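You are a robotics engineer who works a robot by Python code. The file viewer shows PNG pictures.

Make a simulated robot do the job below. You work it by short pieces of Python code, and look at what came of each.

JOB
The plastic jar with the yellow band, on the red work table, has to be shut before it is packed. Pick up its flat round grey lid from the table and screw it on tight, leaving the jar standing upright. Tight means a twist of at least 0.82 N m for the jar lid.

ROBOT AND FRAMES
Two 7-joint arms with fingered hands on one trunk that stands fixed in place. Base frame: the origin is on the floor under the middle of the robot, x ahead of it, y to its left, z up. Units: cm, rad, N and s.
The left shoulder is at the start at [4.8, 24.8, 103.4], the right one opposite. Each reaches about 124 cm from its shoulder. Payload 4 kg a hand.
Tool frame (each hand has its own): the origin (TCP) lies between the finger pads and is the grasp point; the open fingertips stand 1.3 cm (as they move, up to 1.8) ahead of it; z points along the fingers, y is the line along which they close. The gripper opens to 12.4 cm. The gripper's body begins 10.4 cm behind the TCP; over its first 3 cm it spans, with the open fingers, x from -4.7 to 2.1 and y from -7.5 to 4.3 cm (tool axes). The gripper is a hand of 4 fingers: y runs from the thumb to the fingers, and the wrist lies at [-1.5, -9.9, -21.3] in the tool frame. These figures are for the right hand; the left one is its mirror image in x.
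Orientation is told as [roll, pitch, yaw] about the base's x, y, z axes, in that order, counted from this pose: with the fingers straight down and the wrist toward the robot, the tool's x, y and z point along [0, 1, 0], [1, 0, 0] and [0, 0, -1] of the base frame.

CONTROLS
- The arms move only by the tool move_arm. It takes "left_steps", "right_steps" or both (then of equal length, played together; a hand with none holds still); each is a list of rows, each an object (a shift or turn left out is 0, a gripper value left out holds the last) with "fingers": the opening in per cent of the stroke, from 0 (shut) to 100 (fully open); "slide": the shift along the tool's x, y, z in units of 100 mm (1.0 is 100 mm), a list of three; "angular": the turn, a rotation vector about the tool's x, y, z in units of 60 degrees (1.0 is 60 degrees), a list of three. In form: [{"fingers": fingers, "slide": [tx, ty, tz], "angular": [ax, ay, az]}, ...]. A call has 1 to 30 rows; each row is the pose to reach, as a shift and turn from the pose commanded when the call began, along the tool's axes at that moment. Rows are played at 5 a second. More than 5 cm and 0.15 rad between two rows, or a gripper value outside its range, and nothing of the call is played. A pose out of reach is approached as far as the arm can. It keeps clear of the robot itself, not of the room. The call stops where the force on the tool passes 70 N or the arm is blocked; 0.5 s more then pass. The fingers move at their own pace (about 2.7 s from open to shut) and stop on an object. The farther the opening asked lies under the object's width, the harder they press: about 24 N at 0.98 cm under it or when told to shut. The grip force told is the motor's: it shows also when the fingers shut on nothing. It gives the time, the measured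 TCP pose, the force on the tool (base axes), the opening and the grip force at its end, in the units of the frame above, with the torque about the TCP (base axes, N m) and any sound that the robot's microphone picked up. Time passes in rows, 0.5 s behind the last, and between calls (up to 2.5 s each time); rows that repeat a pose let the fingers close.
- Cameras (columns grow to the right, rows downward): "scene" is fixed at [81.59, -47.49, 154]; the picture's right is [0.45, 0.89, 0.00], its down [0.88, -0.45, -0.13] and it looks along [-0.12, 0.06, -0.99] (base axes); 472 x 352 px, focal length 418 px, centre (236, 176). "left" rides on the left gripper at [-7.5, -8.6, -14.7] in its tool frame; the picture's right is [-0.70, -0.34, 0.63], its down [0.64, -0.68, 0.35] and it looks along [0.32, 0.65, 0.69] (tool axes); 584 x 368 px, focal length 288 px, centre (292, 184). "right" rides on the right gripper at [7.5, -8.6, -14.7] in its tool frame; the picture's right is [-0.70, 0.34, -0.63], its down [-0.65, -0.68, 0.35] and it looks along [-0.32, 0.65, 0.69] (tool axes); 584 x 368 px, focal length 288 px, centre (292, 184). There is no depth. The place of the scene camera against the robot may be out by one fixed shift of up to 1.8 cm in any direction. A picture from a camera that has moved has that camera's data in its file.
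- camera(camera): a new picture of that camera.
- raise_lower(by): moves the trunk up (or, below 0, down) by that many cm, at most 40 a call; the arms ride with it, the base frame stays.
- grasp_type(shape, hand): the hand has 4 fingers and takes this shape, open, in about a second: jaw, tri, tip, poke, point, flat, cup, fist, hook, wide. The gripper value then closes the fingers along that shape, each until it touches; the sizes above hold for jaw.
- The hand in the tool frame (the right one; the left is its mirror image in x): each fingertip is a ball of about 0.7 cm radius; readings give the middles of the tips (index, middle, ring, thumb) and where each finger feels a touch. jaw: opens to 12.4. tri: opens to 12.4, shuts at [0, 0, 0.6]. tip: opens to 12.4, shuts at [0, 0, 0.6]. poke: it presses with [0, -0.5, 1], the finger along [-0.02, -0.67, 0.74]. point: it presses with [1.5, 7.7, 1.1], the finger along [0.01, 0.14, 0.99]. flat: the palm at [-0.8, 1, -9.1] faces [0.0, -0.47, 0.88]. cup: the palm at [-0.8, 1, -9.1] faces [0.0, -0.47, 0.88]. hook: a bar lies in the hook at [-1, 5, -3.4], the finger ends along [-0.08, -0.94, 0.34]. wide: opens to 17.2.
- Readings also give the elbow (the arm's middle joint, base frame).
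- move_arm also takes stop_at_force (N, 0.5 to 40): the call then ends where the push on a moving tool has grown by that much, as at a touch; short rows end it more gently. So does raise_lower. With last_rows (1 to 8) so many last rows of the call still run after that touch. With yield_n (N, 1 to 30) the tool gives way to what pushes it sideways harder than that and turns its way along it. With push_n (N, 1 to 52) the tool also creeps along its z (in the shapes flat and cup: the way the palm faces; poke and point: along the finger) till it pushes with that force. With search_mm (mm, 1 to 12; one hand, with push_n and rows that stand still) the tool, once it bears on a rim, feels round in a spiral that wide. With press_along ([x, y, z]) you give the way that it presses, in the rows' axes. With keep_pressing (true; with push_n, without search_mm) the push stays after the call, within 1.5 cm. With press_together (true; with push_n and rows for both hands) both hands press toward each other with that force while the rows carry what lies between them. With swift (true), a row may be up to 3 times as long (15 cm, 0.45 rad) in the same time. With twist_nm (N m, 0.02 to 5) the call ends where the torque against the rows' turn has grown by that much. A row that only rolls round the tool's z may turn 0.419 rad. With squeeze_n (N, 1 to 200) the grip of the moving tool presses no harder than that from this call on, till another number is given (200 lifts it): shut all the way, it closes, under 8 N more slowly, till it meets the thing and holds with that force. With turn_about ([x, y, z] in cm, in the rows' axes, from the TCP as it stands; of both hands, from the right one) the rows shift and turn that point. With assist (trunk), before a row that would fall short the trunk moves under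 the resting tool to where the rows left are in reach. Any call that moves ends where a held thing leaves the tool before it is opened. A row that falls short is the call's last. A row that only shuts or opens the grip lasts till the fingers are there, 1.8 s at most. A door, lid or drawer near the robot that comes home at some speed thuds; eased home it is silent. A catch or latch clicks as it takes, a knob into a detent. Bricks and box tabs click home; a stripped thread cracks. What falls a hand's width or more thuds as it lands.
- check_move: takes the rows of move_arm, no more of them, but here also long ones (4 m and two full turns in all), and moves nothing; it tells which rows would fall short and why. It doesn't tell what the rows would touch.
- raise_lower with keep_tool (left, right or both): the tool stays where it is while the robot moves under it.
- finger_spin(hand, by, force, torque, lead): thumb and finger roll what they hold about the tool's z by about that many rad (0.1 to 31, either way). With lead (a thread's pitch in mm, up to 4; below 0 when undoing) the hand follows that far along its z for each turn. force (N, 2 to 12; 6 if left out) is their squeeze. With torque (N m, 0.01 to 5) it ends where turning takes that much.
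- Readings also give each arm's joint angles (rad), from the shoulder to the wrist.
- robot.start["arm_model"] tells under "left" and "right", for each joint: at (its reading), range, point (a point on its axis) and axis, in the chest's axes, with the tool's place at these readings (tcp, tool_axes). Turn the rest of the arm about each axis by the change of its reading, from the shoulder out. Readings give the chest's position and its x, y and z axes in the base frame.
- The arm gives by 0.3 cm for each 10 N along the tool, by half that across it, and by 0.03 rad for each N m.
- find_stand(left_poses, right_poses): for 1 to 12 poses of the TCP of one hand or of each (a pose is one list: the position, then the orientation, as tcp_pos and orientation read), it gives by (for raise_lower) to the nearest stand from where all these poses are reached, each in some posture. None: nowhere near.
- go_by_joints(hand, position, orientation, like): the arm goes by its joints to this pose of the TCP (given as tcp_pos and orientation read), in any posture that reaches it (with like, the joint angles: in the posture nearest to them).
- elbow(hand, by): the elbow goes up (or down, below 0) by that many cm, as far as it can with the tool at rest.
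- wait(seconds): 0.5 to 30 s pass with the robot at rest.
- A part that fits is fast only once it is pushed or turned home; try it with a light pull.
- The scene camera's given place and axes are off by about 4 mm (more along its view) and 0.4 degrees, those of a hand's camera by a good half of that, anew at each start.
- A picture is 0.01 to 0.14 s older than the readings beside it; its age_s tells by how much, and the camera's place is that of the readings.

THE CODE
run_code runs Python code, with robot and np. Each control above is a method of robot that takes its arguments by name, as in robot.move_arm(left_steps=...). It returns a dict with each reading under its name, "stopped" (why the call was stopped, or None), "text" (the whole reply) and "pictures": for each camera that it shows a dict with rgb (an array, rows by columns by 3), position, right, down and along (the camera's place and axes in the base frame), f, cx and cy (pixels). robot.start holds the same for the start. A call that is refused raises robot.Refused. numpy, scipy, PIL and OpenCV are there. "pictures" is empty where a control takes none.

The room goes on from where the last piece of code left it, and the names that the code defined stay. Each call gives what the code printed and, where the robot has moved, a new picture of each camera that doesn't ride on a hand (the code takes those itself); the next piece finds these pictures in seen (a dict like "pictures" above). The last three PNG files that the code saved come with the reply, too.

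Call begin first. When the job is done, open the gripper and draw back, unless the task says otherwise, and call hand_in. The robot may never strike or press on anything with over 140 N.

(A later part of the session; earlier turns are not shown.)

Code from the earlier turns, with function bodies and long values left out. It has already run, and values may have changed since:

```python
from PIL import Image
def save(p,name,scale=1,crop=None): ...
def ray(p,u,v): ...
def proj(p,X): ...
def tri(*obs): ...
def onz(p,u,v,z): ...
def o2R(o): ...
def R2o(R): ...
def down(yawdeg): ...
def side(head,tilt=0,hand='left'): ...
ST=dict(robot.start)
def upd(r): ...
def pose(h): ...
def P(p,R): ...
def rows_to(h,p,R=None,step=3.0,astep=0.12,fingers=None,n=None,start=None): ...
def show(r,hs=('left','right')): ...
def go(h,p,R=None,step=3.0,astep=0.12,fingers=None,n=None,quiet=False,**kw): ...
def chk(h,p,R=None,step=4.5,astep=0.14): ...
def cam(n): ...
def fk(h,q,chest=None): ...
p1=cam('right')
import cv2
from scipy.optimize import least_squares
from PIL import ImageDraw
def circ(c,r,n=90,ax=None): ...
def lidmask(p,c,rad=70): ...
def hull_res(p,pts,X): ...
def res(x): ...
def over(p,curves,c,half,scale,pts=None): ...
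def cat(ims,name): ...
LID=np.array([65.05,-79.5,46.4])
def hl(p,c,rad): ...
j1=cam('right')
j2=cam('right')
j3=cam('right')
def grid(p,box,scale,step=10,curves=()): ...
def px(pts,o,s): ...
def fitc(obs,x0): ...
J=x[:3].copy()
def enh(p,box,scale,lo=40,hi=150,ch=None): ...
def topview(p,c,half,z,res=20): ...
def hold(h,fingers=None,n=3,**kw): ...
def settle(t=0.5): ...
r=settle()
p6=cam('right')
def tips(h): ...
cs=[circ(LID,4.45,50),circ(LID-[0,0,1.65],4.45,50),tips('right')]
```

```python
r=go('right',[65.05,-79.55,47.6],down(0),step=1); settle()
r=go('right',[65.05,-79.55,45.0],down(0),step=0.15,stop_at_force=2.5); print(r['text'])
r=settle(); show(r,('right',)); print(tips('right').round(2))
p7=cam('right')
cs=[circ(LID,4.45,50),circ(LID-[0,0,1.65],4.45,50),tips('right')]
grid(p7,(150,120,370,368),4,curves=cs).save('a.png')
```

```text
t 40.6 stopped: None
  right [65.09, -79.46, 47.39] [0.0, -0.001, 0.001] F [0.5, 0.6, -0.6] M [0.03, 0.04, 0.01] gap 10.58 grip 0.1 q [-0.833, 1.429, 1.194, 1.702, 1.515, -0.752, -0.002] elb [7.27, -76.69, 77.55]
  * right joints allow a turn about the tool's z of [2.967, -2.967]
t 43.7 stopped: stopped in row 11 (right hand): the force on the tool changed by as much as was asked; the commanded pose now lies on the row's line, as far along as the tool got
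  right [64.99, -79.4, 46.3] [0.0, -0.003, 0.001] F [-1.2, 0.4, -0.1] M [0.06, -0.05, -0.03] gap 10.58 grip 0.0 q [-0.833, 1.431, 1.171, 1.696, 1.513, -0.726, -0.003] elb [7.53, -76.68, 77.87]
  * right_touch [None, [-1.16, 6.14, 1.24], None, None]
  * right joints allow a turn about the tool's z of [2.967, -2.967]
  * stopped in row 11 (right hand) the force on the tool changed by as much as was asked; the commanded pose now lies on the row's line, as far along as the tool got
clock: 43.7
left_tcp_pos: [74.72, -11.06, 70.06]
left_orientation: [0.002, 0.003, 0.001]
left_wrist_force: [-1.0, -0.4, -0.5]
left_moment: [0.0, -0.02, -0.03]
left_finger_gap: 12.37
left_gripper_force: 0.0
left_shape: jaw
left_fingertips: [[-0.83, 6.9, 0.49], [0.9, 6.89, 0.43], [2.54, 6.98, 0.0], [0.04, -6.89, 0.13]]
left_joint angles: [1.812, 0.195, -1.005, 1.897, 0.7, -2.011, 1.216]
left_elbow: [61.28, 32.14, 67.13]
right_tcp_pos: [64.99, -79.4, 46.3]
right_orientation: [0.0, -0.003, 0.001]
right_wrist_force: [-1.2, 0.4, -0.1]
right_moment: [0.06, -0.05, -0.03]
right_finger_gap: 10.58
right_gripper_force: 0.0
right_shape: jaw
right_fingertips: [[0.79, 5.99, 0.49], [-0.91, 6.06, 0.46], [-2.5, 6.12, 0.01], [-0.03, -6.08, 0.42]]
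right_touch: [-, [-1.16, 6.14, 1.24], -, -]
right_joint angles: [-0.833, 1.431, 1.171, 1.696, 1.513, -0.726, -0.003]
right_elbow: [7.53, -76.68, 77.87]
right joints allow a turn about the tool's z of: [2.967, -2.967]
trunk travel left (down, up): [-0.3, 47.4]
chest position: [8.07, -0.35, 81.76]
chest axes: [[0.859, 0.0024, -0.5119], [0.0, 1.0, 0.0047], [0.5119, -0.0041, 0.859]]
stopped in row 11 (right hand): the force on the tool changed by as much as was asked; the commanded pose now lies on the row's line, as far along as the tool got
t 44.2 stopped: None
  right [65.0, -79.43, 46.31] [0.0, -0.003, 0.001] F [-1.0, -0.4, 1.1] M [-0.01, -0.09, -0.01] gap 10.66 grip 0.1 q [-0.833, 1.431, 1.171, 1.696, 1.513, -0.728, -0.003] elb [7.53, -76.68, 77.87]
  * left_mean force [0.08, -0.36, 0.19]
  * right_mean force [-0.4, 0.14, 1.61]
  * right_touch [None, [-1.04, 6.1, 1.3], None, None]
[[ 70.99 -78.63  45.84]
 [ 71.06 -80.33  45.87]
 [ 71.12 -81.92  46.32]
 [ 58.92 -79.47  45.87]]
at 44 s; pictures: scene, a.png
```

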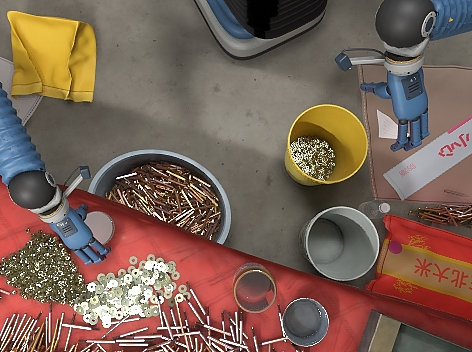

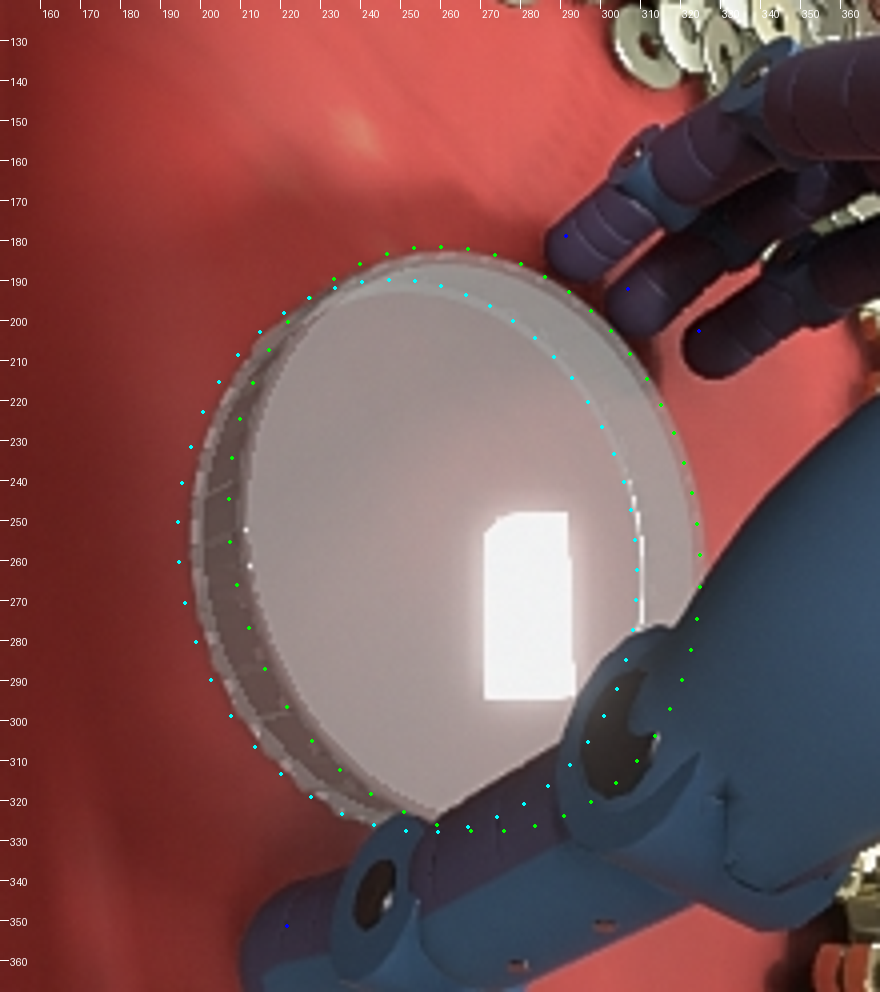

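```python
r=go('right',[65.03,-79.58,46.45],down(0),n=2)
r=hold('right',0,8,squeeze_n=7); show(r,('right',)); print(r['right_fingertips'])
r=hold('right',0,5,squeeze_n=15); show(r,('right',)); print(r['right_fingertips'])
p8=cam('right')
grid(p8,(150,120,370,368),4,curves=[tips('right')]).save('a.png')
```

```text
t 45.2 stopped: None
  right [65.08, -79.53, 46.44] [-0.001, -0.001, -0.009] F [0.0, 0.9, -0.3] M [0.0, 0.02, 0.02] gap 10.58 grip 0.0 q [-0.81, 1.426, 1.168, 1.698, 1.506, -0.74, 0.007] elb [7.26, -76.86, 77.33]
  * right joints allow a turn about the tool's z of [2.967, -2.967]
t 48.2 stopped: None
  right [65.07, -79.51, 46.47] [-0.001, 0.004, -0.008] F [-0.9, 0.8, 2.6] M [0.02, 0.1, -0.01] gap 8.39 grip 6.8 q [-0.81, 1.428, 1.169, 1.698, 1.506, -0.745, 0.007] elb [7.65, -76.65, 77.4]
  * left_mean force [-0.1, -0.1, 0.0]
  * right_mean force [-0.29, 0.3, 1.55]
  * right_touch [[0.72, 4.29, 0.52], [-0.76, 4.11, 0.5], None, [-0.07, -4.43, -0.19]]
  * right joints allow a turn about the tool's z of [2.967, -2.967]
[[0.84, 4.75, 0.45], [-0.9, 4.59, 0.5], [-2.52, 4.0, 0.01], [-0.09, -5.3, 0.63]]
t 49.3 stopped: None
  right [64.98, -79.59, 46.45] [-0.001, 0.004, -0.008] F [-1.1, -0.9, 3.2] M [0.01, 0.13, -0.01] gap 8.39 grip 15.0 q [-0.81, 1.428, 1.169, 1.698, 1.506, -0.747, 0.007] elb [7.65, -76.65, 77.4]
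  * left_mean force [-0.02, -0.08, -0.01]
  * right_mean force [-1.16, 0.6, 3.11]
  * right_touch [[0.82, 4.12, 0.46], [-0.76, 4.04, 0.51], None, [0.0, -4.36, -0.15]]
  * right joints allow a turn about the tool's z of [2.967, -2.967]
[[0.84, 4.75, 0.45], [-0.9, 4.59, 0.5], [-2.52, 4.0, 0.01], [-0.1, -5.31, 0.61]]
at 49 s; pictures: scene, a.png
```

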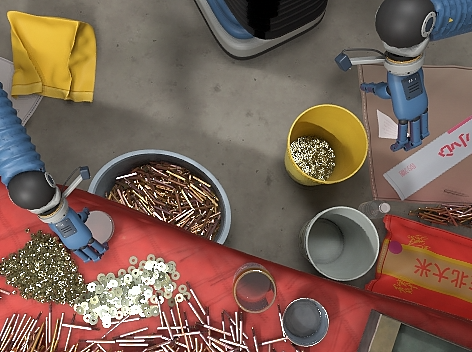

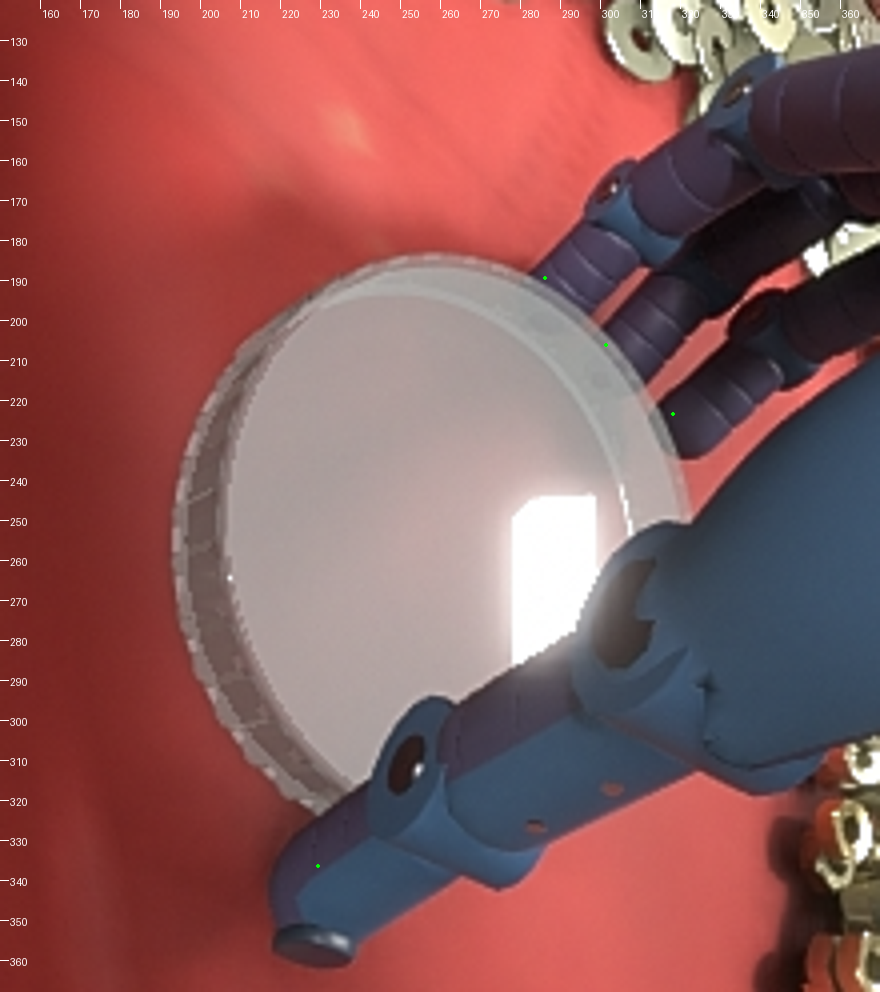

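```python
r=hold('right',0,5,squeeze_n=200); show(r,('right',)); print(r['right_fingertips'])
p9=cam('right'); pose9=pose('right')
r=go('right',[65.0,-79.55,48.5],down(0),step=0.5)
r=go('right',[65.0,-79.55,55],down(0),step=1.5); r=settle(); show(r,('right',)); print(r['right_fingertips'])
p10=cam('right'); pose10=pose('right')
cat([grid(p,(170,150,350,350),5) for p in (p9,p10)],'a.png')
```

```text
t 50.4 stopped: None
  right [64.92, -79.52, 46.47] [0.0, 0.009, -0.008] F [-2.6, 1.2, 5.0] M [-0.01, 0.22, -0.06] gap 8.33 grip 23.8 q [-0.81, 1.428, 1.169, 1.696, 1.506, -0.752, 0.007] elb [7.58, -76.95, 77.04]
  * left_mean force [0.06, -0.18, 0.08]
  * right_mean force [-1.78, 0.1, 5.03]
  * right_touch [[0.8, 4.3, 0.42], [-0.78, 4.12, 0.53], None, [0.02, -4.39, -0.06]]
  * right joints allow a turn about the tool's z of [2.967, -2.967]
[[0.84, 4.75, 0.45], [-0.88, 4.51, 0.55], [-2.52, 4.0, 0.01], [0.08, -5.21, 0.59]]
t 51.7 stopped: None
  right [64.97, -79.48, 48.41] [-0.005, -0.002, 0.001] F [-0.5, 0.0, -0.9] M [0.03, -0.02, -0.04] gap 8.32 grip 24.0 q [-0.785, 1.419, 1.189, 1.707, 1.51, -0.787, -0.005] elb [7.17, -76.5, 77.03]
  * right_touch [[0.8, 4.16, 0.59], [-0.79, 4.11, 0.55], None, [0.02, -4.39, 0.07]]
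  * right joints allow a turn about the tool's z of [2.967, -2.967]
t 53.2 stopped: None
  right [65.05, -79.49, 55.04] [0.005, -0.003, 0.0] F [0.4, 0.5, -0.4] M [0.01, -0.02, 0.01] gap 7.33 grip 24.1 q [-0.705, 1.403, 1.253, 1.721, 1.525, -0.927, -0.01] elb [6.55, -76.82, 76.79]
  * right joints allow a turn about the tool's z of [2.967, -2.967]
  * heard thud
t 53.7 stopped: None
  right [65.05, -79.49, 55.03] [0.005, -0.003, 0.0] F [1.5, -1.0, 0.0] M [0.03, -0.03, -0.01] gap 5.77 grip 0.0 q [-0.705, 1.403, 1.253, 1.721, 1.525, -0.927, -0.01] elb [6.55, -76.82, 76.79]
  * left_mean force [0.19, 0.07, -0.35]
  * right_mean force [0.27, -0.06, -0.15]
[[0.79, 2.6, 0.54], [-0.95, 3.12, 0.48], [-2.5, 3.55, 0.0], [0.0, -4.46, 0.52]]
at 54 s; pictures: scene, a.png
```

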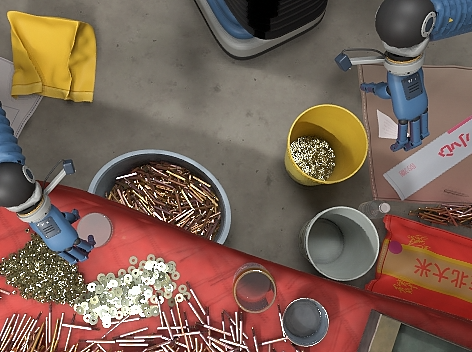

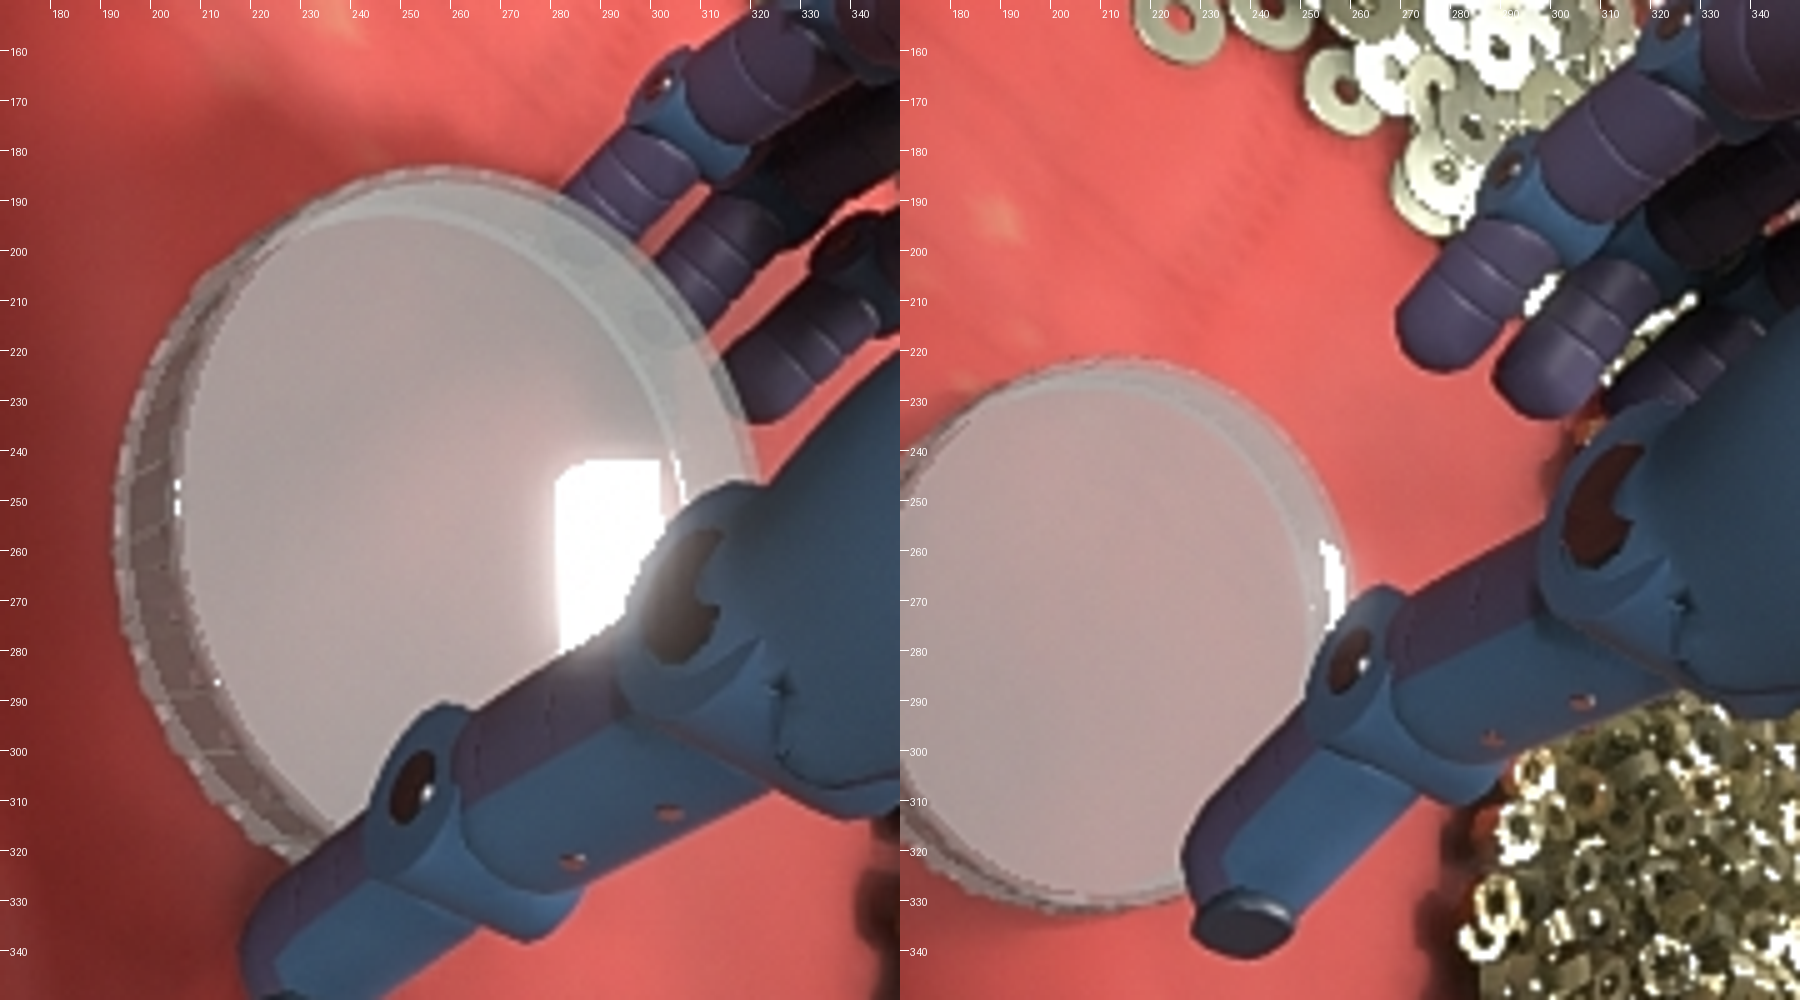

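```python
r=hold('right',100,6)
r=go('right',[65.0,-79.55,58],down(0),step=1.5); settle()
q1=cam('right')
ims=[]
for sh in ('jaw','tri','tip','wide'):
    r=upd(robot.grasp_type(shape=sh,hand='right'))
    print(sh,'open',r['right_finger_gap'],r['right_fingertips'])
    f=69 if sh!='wide' else 50
    r=hold('right',f,8); print(sh,f,r['right_finger_gap'],r['right_fingertips'])
    p=cam('right'); ims.append(grid(p,(190,100,490,368),3,step=20,curves=[tips('right')]))
cat(ims[:2],'a.png');cat(ims[2:],'b.png'); save(q1,'c.png',2)
```

```text
t 62.3 stopped: None
  right [65.02, -79.7, 58.1] [0.0, 0.001, 0.0] F [0.3, 0.1, -0.7] M [-0.03, -0.02, 0.0] gap 11.51 grip 0.2 q [-0.672, 1.405, 1.281, 1.721, 1.524, -0.993, -0.012] elb [6.5, -76.58, 76.93]
  * right joints allow a turn about the tool's z of [2.967, -2.967]
jaw open 11.51 [[0.77, 6.88, 0.49], [-0.88, 6.87, 0.48], [-2.51, 6.95, 0.08], [0.05, -6.93, 0.09]]
jaw 69 8.65 [[0.79, 5.01, 0.48], [-0.96, 5.01, 0.51], [-2.43, 5.11, -0.04], [-0.04, -5.09, 0.41]]
tri open 11.79 [[0.71, 6.85, 0.5], [-0.88, 6.83, 0.47], [-2.38, -1.04, -6.28], [-0.04, -6.73, 0.09]]
tri 69 8.6 [[0.88, 4.9, 0.53], [-0.93, 4.89, 0.45], [-2.4, -1.02, -6.68], [0.05, -5.1, 0.44]]
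tip open 12.29 [[0.03, 6.89, 0.48], [-0.83, -0.71, -5.23], [-2.4, -1.02, -6.68], [0.0, -6.91, 0.22]]
tip 69 8.72 [[0.0, 4.89, 0.49], [-0.92, -0.82, -5.64], [-2.4, -1.02, -6.68], [0.0, -5.15, 0.36]]
wide open 17.09 [[0.81, 9.34, -1.24], [-1.03, 8.52, -0.9], [-2.61, 8.63, -1.36], [0.04, -8.97, -1.37]]
wide 50 8.67 [[0.78, 5.0, 0.47], [-0.88, 4.93, 0.44], [-2.46, 5.02, 0.05], [0.03, -5.16, 0.43]]
at 78 s; pictures: scene, a.png, b.png, c.png
```

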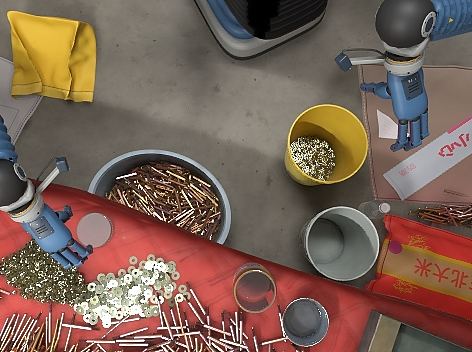

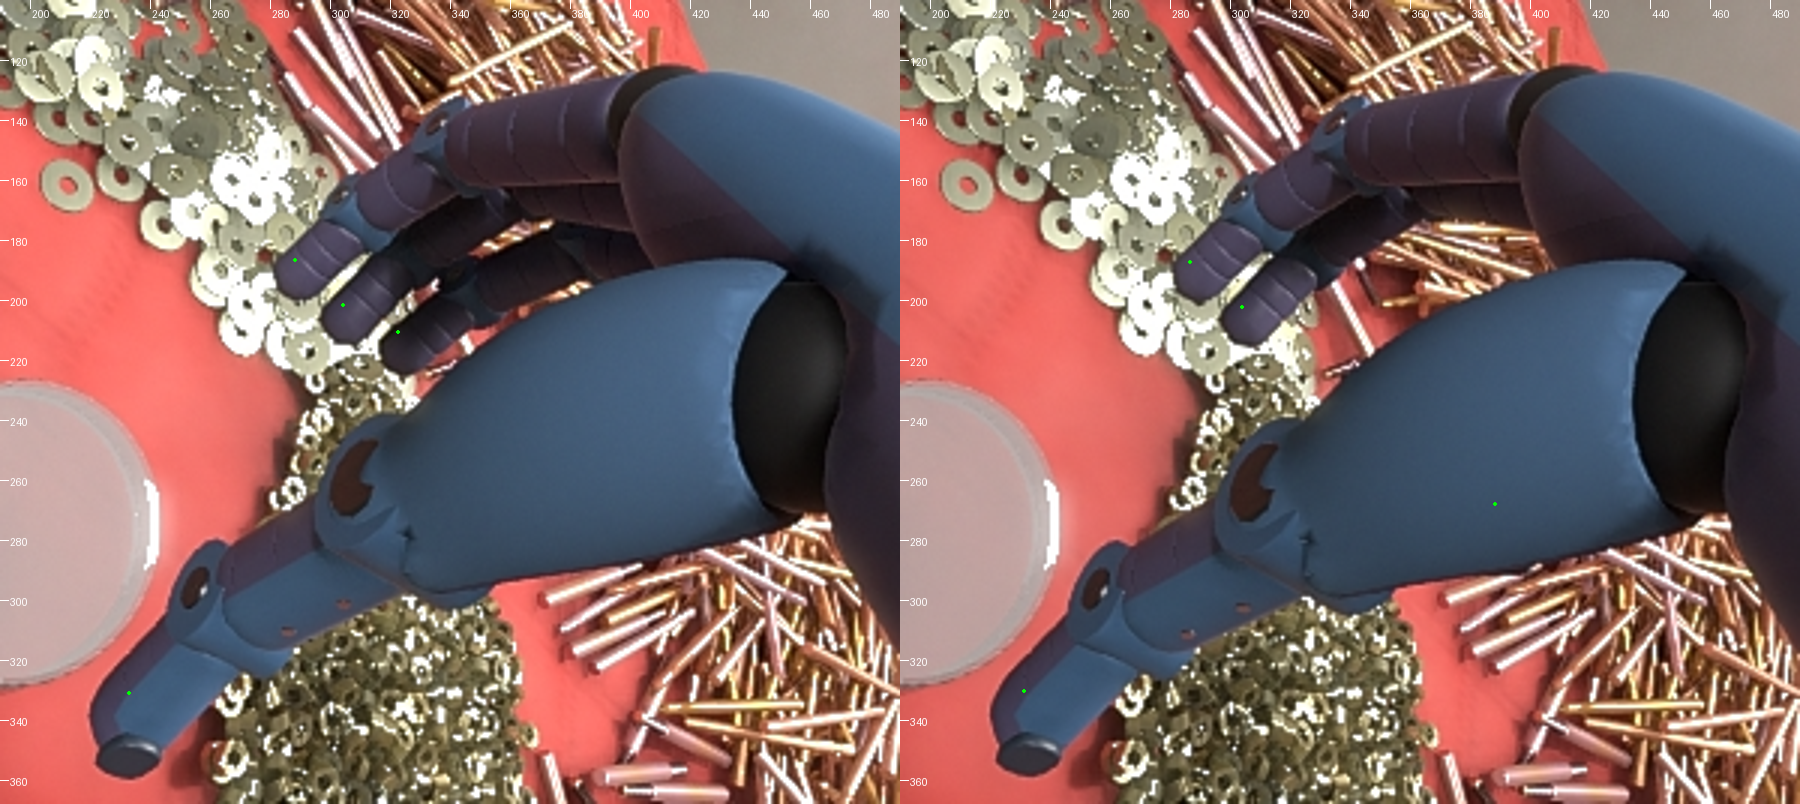

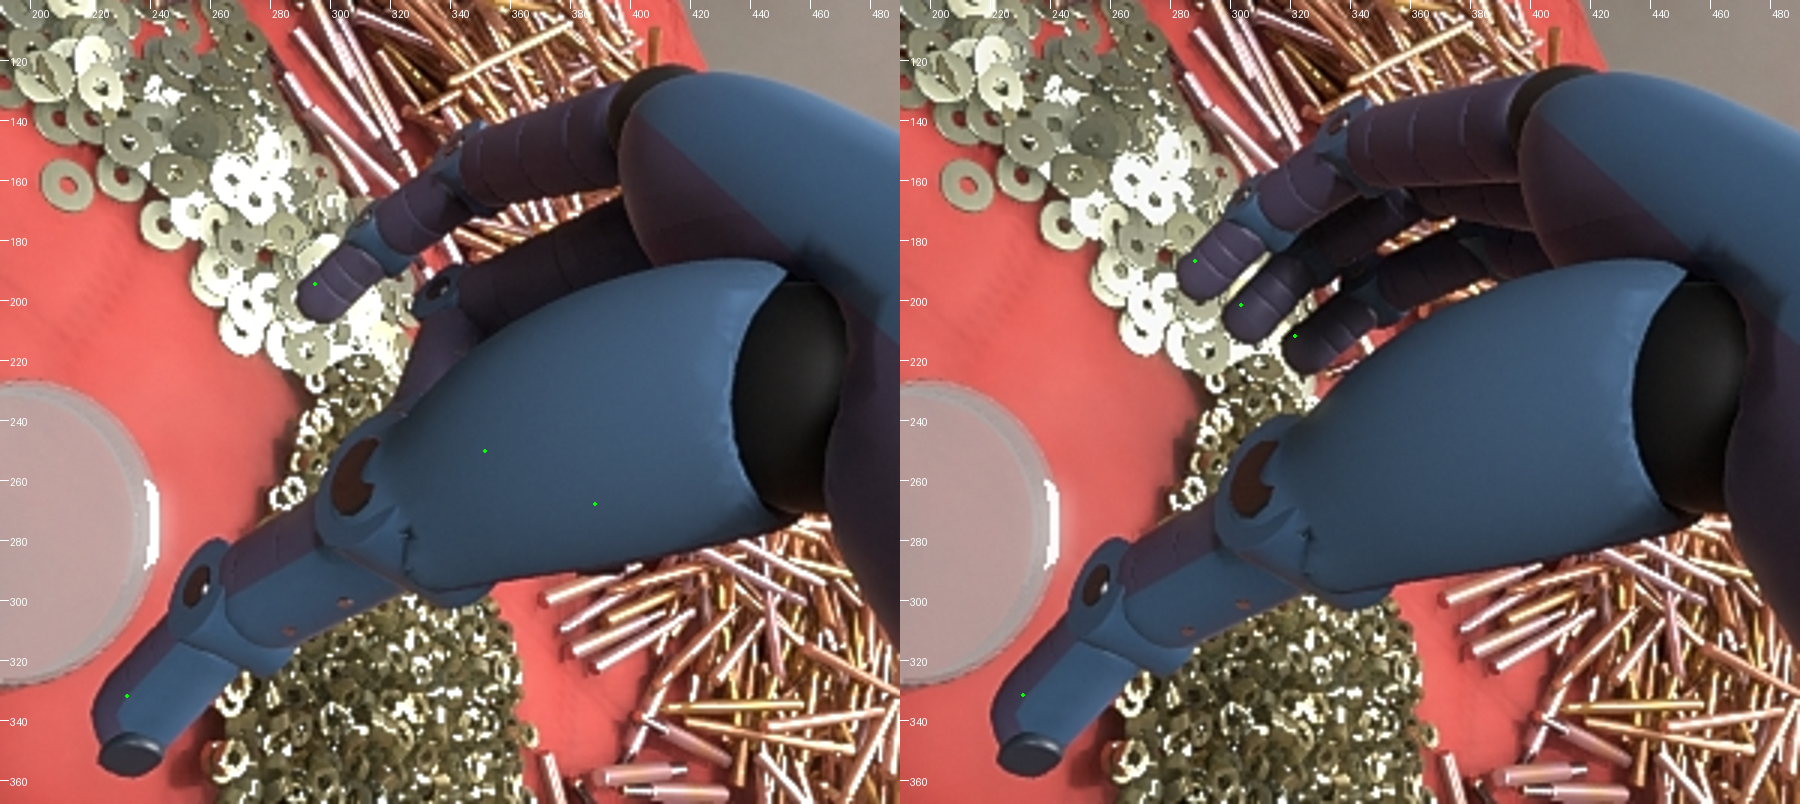

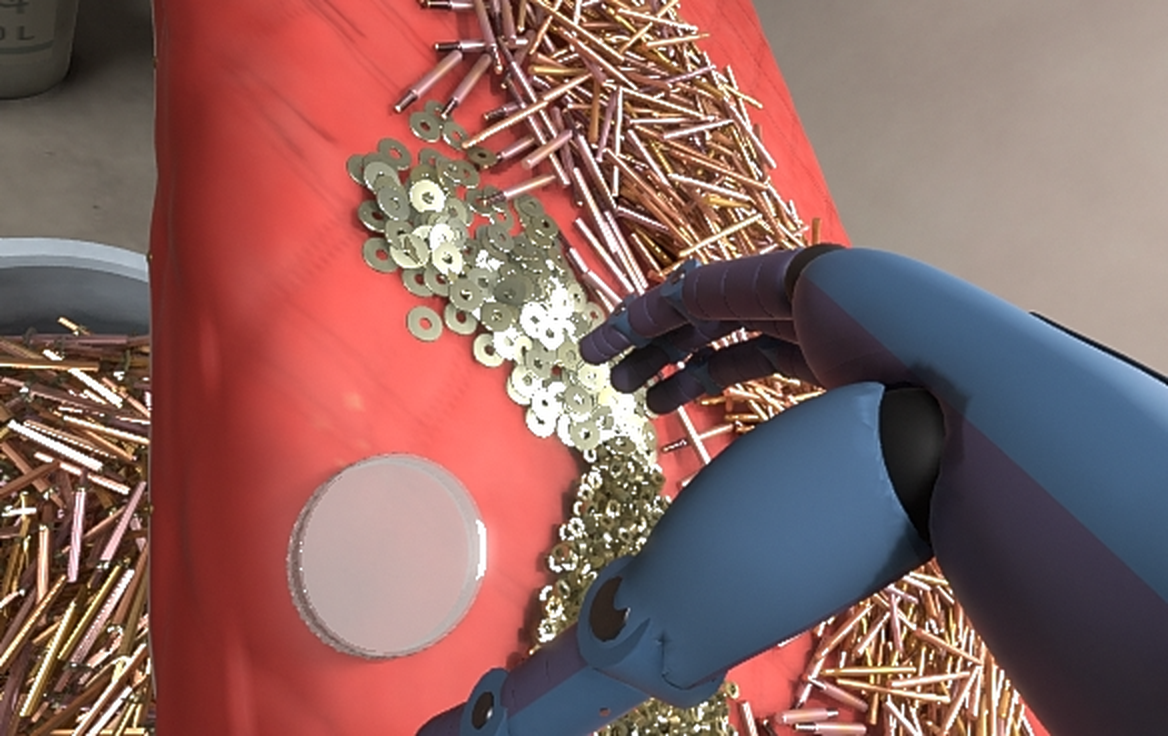

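```python
pp=cam('right'); tp,tR=pose('right')
def ontool(p,u,v,xt,tp,tR):
    o,d=ray(p,u,v); o=tR.T@(o-tp); d=tR.T@d; return (o+d*(xt-o[0])/d[0]).round(2)
for name,(u,v),xt in [('th tip cap',(190+130/3,100+752/3),0),('th IP side',(190+197/3,100+590/3),0.9),('th MP side',(190+352/3,100+480/3),1.0),('ix DIP side',(190+345/3,100+195/3),1.5),('ix PIP side',(190+437/3,100+122/3),1.7)]:
    print(name,ontool(pp,u,v,xt,tp,tR))
r=upd(robot.grasp_type(shape='jaw',hand='right'))
r=go('right',[63.0,-80,51],down(0),step=1.5,fingers=100); settle()
q2=cam('right')
LID0=np.array([64.0,-80,46.6])
obs=[(q1,lidmask(q1,LID0,57)),(q2,lidmask(q2,LID0,66))]
def res(x):
    X=np.r_[circ([x[0],x[1],46.6],x[2]),circ([x[0],x[1],45.05],x[3])]
    return np.concatenate([hull_res(p,c[::6],X) for p,c in obs])
s=least_squares(res,[64,-80,4.3,4.4],loss='soft_l1',f_scale=0.5,diff_step=1e-4);print(s.x,np.std(s.fun))
x=s.x; cs=[circ([x[0],x[1],46.6],x[2],50),circ([x[0],x[1],45.05],x[3],50)]
cat([over(p,cs,LID0,75,5) for p,_ in obs],'a.png')
```

```text
th tip cap [ 0.   -6.02 -0.57]
th IP side [ 0.9  -3.92 -2.09]
th MP side [ 1.   -2.54 -5.21]
ix DIP side [ 1.5   5.27 -1.97]
ix PIP side [ 1.7   5.66 -4.83]
t 80.3 stopped: None
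  right [62.91, -80.24, 50.81] [0.0, 0.001, 0.0] F [-0.3, 0.0, -1.2] M [0.01, -0.01, 0.0] gap 11.66 grip 0.0 q [-0.74, 1.368, 1.21, 1.737, 1.513, -0.857, -0.03] elb [4.85, -76.21, 76.02]
  * right joints allow a turn about the tool's z of [2.967, -2.967]
[ 64.83433472 -79.86799222   4.54199871   3.81175268] 1.8367002950815277
at 81 s; pictures: scene, a.png
```

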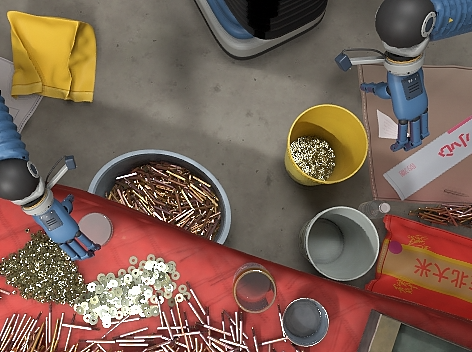

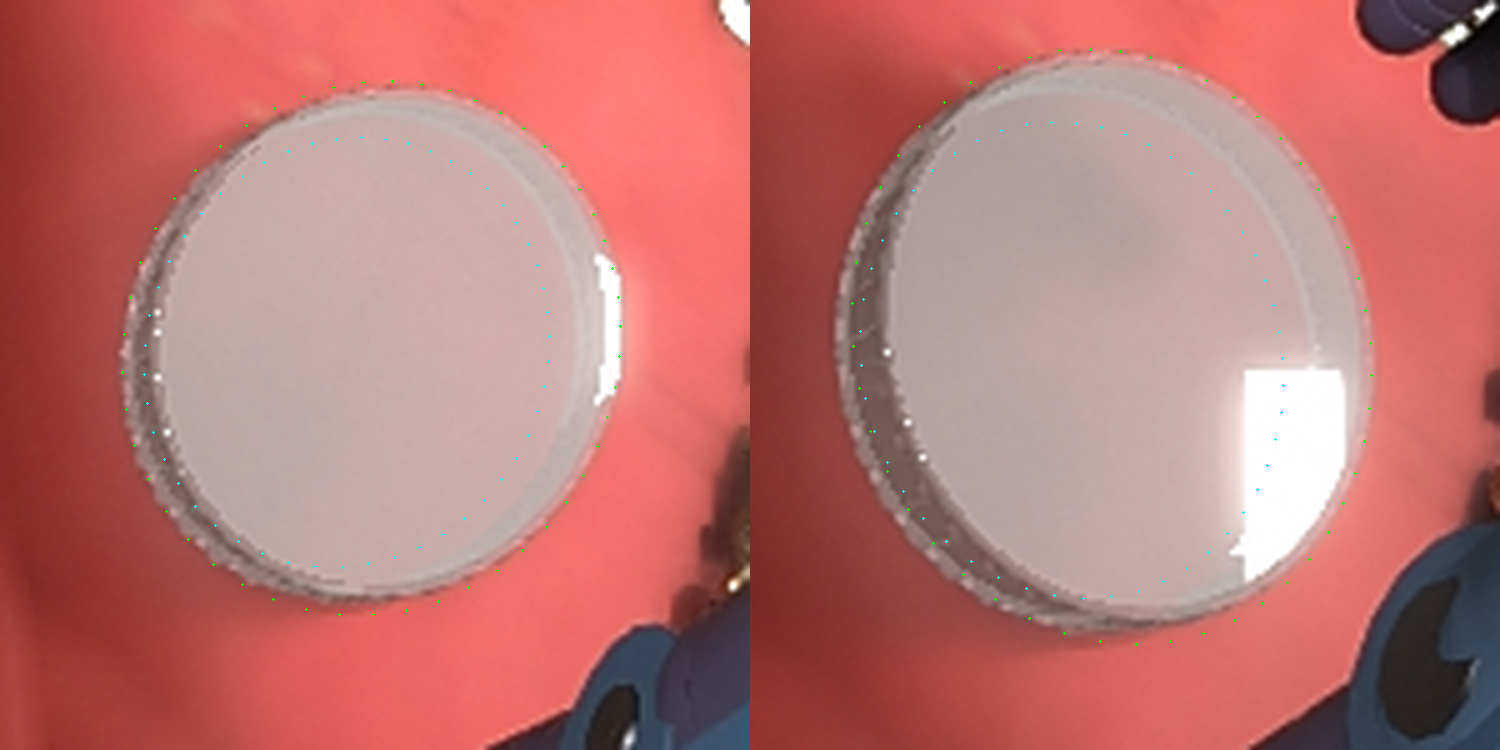

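```python
LID0=np.array([64.8,-80,46.6])
obs=[(q1,lidmask(q1,LID0,57)),(q2,lidmask(q2,LID0,68))]
def res(x):
    X=np.r_[circ([x[0],x[1],46.6],x[2]),circ([x[0],x[1],45.05],x[2]+0.1)]
    return np.concatenate([hull_res(p,c[::6],X) for p,c in obs])
s=least_squares(res,[64.8,-80,4.3],loss='soft_l1',f_scale=0.5,diff_step=1e-4);print(s.x,np.std(s.fun))
LID=np.array([s.x[0],s.x[1],46.6])
r=go('right',[LID[0]+0.1,LID[1],48],down(0),step=1,fingers=86); settle()
r=go('right',[LID[0]+0.1,LID[1],45.5],down(0),step=0.15,stop_at_force=2.5); settle()
def tch(r,h='right'): print(r['clock'],r[h+'_tcp_pos'],'gap',r[h+'_finger_gap'],'grip',r[h+'_gripper_force'],'F',r.get(h+'_mean force'),'M',r[h+'_moment'],'touch',r.get(h+'_touch'),r.get('heard',''),r['stopped'] or '')
def rel(h,d,n=2,**kw):
    p,R=pose(h); return go(h,p+np.array(d),R,n=n,quiet=True,**kw)
r=rel('right',[0,0,0.08]); tch(r)
r=hold('right',0,10,squeeze_n=4); tch(r); print(r['right_fingertips'])
r=hold('right',0,5); tch(r); print(r['right_fingertips'])
g0=cam('right')
r=rel('right',[0,0,0.4],n=3); tch(r)
for i in range(5): r=settle(2); tch(r)
print(r['right_fingertips'])
g1=cam('right')
cat([grid(p,(170,150,350,350),5) for p in (g0,g1)],'a.png')
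```

```text
[ 65.1035411  -80.06716901   4.3838548 ] 0.739937520752989
t 84.0 stopped: None
  right [65.33, -79.9, 48.05] [0.0, 0.002, 0.0] F [-0.1, -0.7, 0.7] M [-0.04, 0.0, -0.03] gap 10.73 grip 0.0 q [-0.747, 1.424, 1.148, 1.691, 1.517, -0.787, -0.017] elb [7.46, -76.7, 76.91]
  * right joints allow a turn about the tool's z of [2.967, -2.967]
t 88.0 stopped: stopped in row 15 (right hand): the force on the tool changed by as much as was asked; the commanded pose now lies on the row's line, as far along as the tool got
  right [65.25, -80.05, 46.2] [-0.003, -0.003, 0.001] F [0.0, 0.2, 1.9] M [0.0, -0.08, 0.02] gap 10.72 grip 0.0 q [-0.752, 1.428, 1.115, 1.682, 1.518, -0.742, -0.023] elb [7.56, -76.58, 76.98]
  * right_touch [None, [-1.03, 6.16, 1.22], None, None]
  * right joints allow a turn about the tool's z of [2.967, -2.793]
  * stopped in row 15 (right hand) the force on the tool changed by as much as was asked; the commanded pose now lies on the row's line, as far along as the tool got
89.4 [65.18, -80.01, 46.28] gap 10.8 grip 0.1 F None M [0.04, 0.01, 0.05] touch None  
92.3 [65.2, -80.05, 46.36] gap 8.38 grip 4.6 F [-0.65, -0.04, 1.45] M [0.05, 0.11, -0.02] touch [[0.65, 4.23, 0.52], [-0.73, 4.1, 0.45], None, [0.06, -4.48, -0.12]]  
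[[0.74, 4.74, 0.49], [-0.86, 4.58, 0.5], [-2.52, 4.1, -0.02], [-0.05, -5.5, 0.41]]
93.4 [65.2, -80.05, 46.36] gap 8.38 grip 4.2 F [-1.58, 0.16, 2.66] M [0.03, 0.15, 0.01] touch [[0.76, 4.13, 0.51], [-0.66, 4.14, 0.5], None, [0.07, -4.46, -0.16]]  
[[0.74, 4.74, 0.49], [-0.86, 4.58, 0.5], [-2.52, 4.1, -0.02], [-0.05, -5.5, 0.41]]
94.2 [65.18, -80.03, 46.6] gap 8.44 grip 4.6 F None M [0.0, 0.01, 0.01] touch [[0.69, 4.33, 0.45], [-0.74, 4.06, 0.49], None, [0.07, -4.35, -0.13]]  
96.2 [65.17, -80.04, 46.59] gap 8.44 grip 4.1 F [0.05, -0.23, 0.0] M [-0.01, 0.01, -0.01] touch [[0.69, 4.29, 0.48], [-0.74, 4.15, 0.45], None, [0.04, -4.35, -0.09]]  
98.2 [65.17, -80.04, 46.59] gap 8.44 grip 3.8 F [0.03, -0.1, -0.18] M [0.0, -0.01, -0.02] touch [[0.68, 4.31, 0.5], [-0.7, 4.1, 0.52], None, [0.15, -4.38, -0.14]]  
100.2 [65.17, -80.04, 46.59] gap 8.45 grip 4.3 F [0.18, 0.09, -0.01] M [0.03, -0.03, 0.02] touch [[0.68, 4.36, 0.53], [-0.71, 4.18, 0.45], None, [0.05, -4.41, -0.13]]  
102.2 [65.18, -80.03, 46.62] gap 8.43 grip 4.5 F [0.21, 0.16, 0.96] M [-0.02, 0.01, -0.03] touch [[0.7, 4.29, 0.53], [-0.78, 4.13, 0.45], None, [-0.11, -4.43, -0.02]]  
104.2 [65.18, -80.03, 46.62] gap 8.43 grip 4.4 F [0.45, 0.28, 0.86] M [0.03, 0.04, -0.02] touch [[0.74, 4.15, 0.53], [-0.79, 4.16, 0.47], None, [0.03, -4.4, 0.02]]  
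[[0.73, 4.75, 0.58], [-0.89, 4.6, 0.48], [-2.52, 4.1, -0.02], [0.03, -5.31, 0.41]]
at 104 s; pictures: scene, a.png
```

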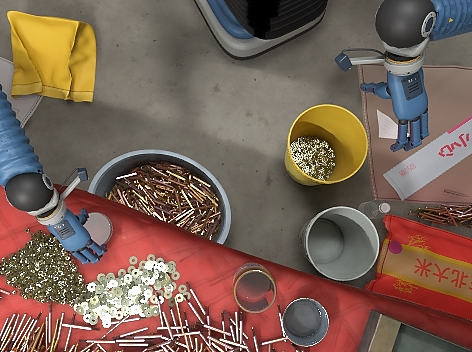

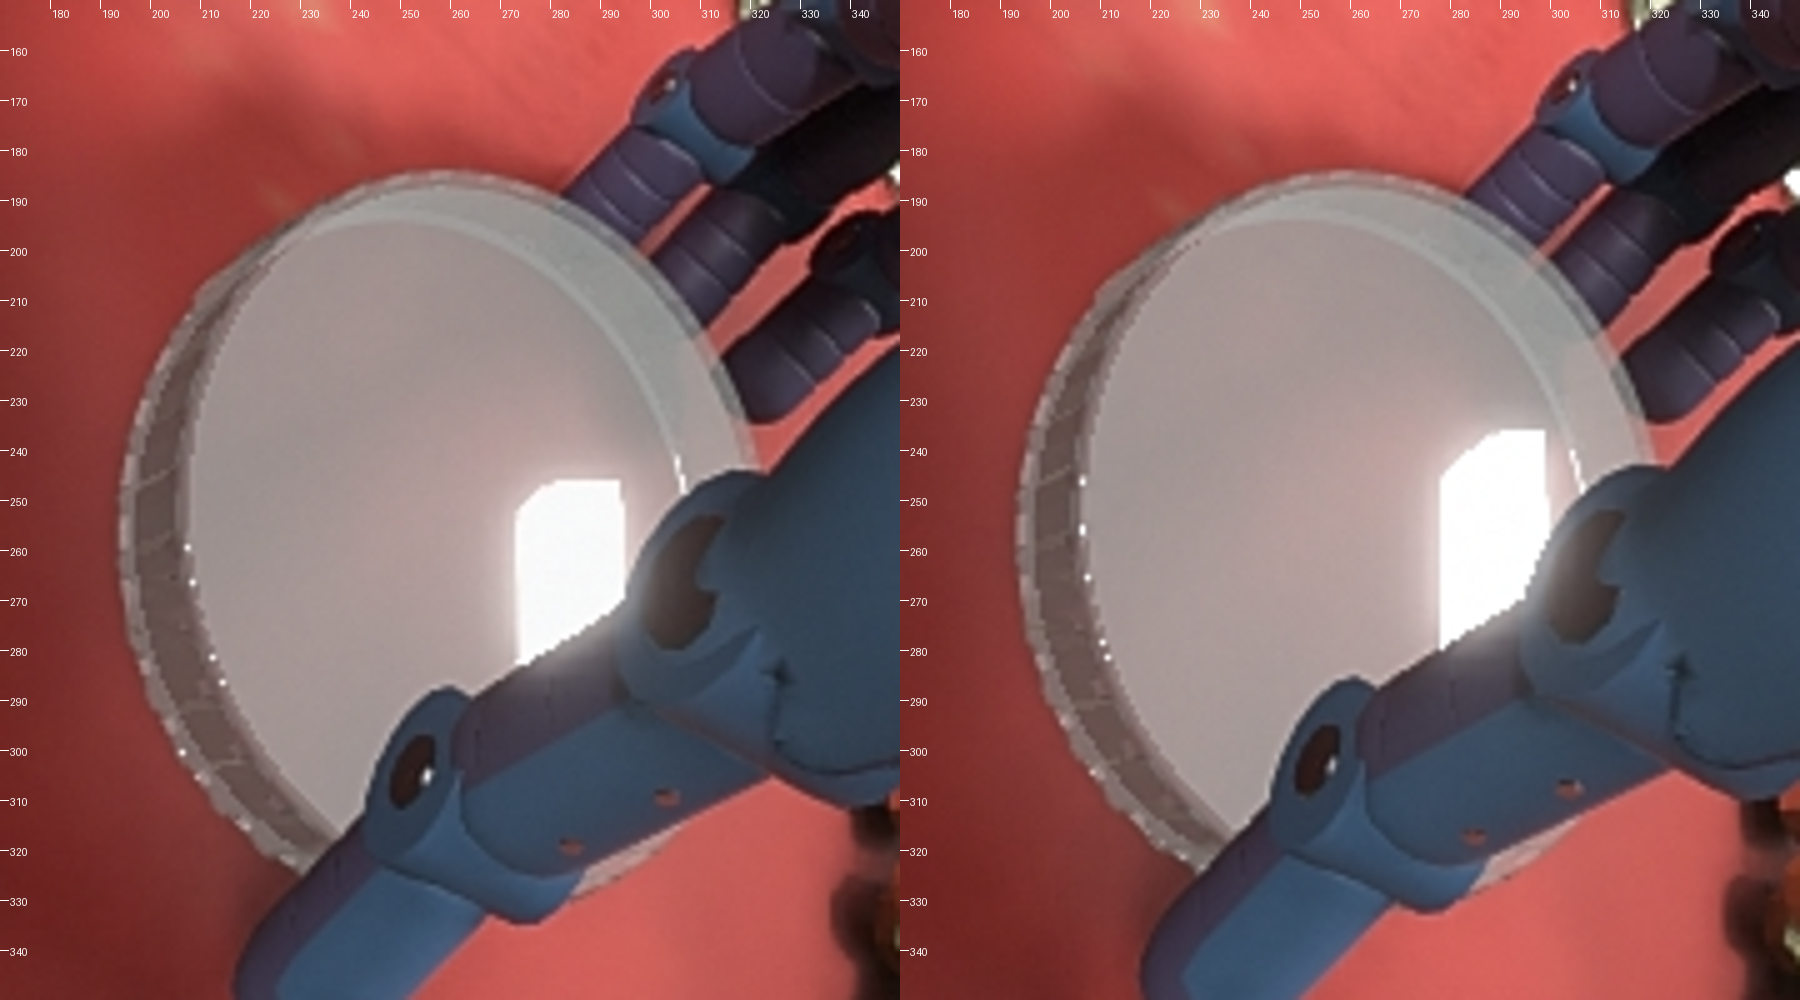

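```python
r=rel('right',[0,0,-0.2],n=2); tch(r)
r=hold('right',86,6); tch(r)
r=rel('right',[0,0,4],n=4); settle()
q3=cam('right')
r=go('right',[66,-78,62],down(0),step=2.5)
for head in (-50,-65,-80):
    Rl=side(head,0); 
    print(head); chk('left',np.array([J[0],J[1],60])-Rl[:,2]*16,Rl)
save(q3,'a.png',2)
```

```text
104.9 [65.17, -80.04, 46.56] gap 8.43 grip 3.6 F None M [0.0, 0.08, -0.01] touch [[0.66, 4.19, 0.5], [-0.63, 4.12, 0.44], None, [0.07, -4.46, 0.03]]  
107.2 [65.19, -80.14, 46.51] gap 10.92 grip 0.1 F [0.2, 0.25, 0.41] M [0.02, 0.02, -0.01] touch None  
t 110.4 stopped: None
  right [65.78, -78.08, 62.06] [0.0, -0.001, 0.001] F [0.6, 0.5, 0.3] M [0.03, -0.02, -0.02] gap 10.91 grip 0.1 q [-0.599, 1.422, 1.286, 1.74, 1.508, -1.075, 0.031] elb [7.43, -76.85, 76.84]
  * right joints allow a turn about the tool's z of [2.094, -2.967]
-50
every row is in reach
left fingertips at the last pose, as now bent (base frame): [[89.9, -34.0, 61.1], [89.9, -34.0, 59.4], [89.6, -33.5, 57.7], [79.0, -42.5, 60.3]]
-65
every row is in reach
left fingertips at the last pose, as now bent (base frame): [[94.2, -33.3, 61.1], [94.2, -33.3, 59.4], [94.1, -32.8, 57.7], [81.6, -38.8, 60.3]]
-80
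every row is in reach
left fingertips at the last pose, as now bent (base frame): [[98.6, -33.8, 61.1], [98.6, -33.8, 59.4], [98.7, -33.3, 57.7], [85.0, -35.8, 60.3]]
at 110 s; pictures: scene, a.png
```

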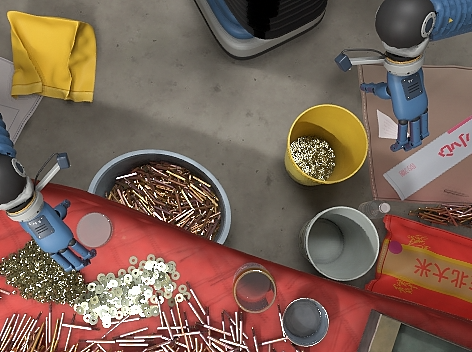

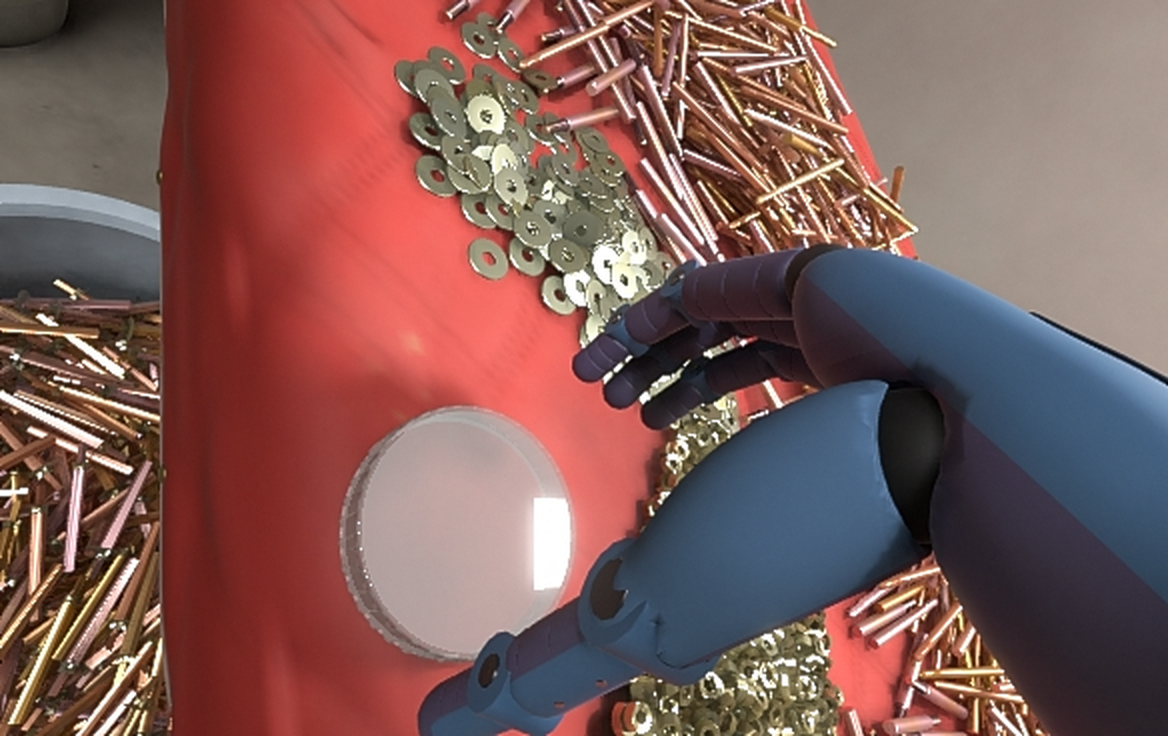

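```python
HEAD=-60; Rl=side(HEAD,0)
r=go('left',np.array([J[0],J[1],62])-Rl[:,2]*22,Rl,step=2.5,astep=0.09); r=settle(); show(r)
l1=cam('left'); save(l1,'a.png',2)
```

```text
t 115.3 stopped: None
  left [83.43, -31.23, 62.19] [-1.566, 0.0, 0.52] F [-0.5, 0.5, 0.2] M [0.0, 0.02, -0.02] gap 12.37 grip 0.0 q [1.189, -0.021, -0.927, 1.747, -0.482, -0.883, 2.423] elb [44.25, 20.69, 39.45]
  * left joints allow a turn about the tool's z of [5.585, -1.92]
t 115.8 stopped: None
  left [83.44, -31.22, 62.16] [-1.566, 0.0, 0.52] F [0.3, 0.4, -0.2] M [0.0, 0.0, 0.01] gap 12.37 grip 0.0 q [1.189, -0.019, -0.927, 1.747, -0.482, -0.883, 2.423] elb [44.25, 20.69, 39.45]
  right [65.82, -78.05, 62.02] [0.0, -0.001, 0.001] F [0.1, 0.6, -1.1] M [0.02, -0.02, 0.03] gap 10.87 grip 0.1 q [-0.595, 1.424, 1.288, 1.742, 1.506, -1.079, 0.033] elb [7.69, -76.98, 76.6]
  * left_mean force [-0.21, -0.06, 0.26]
  * right_mean force [-0.04, 0.04, 0.02]
at 116 s; pictures: scene, a.png
```

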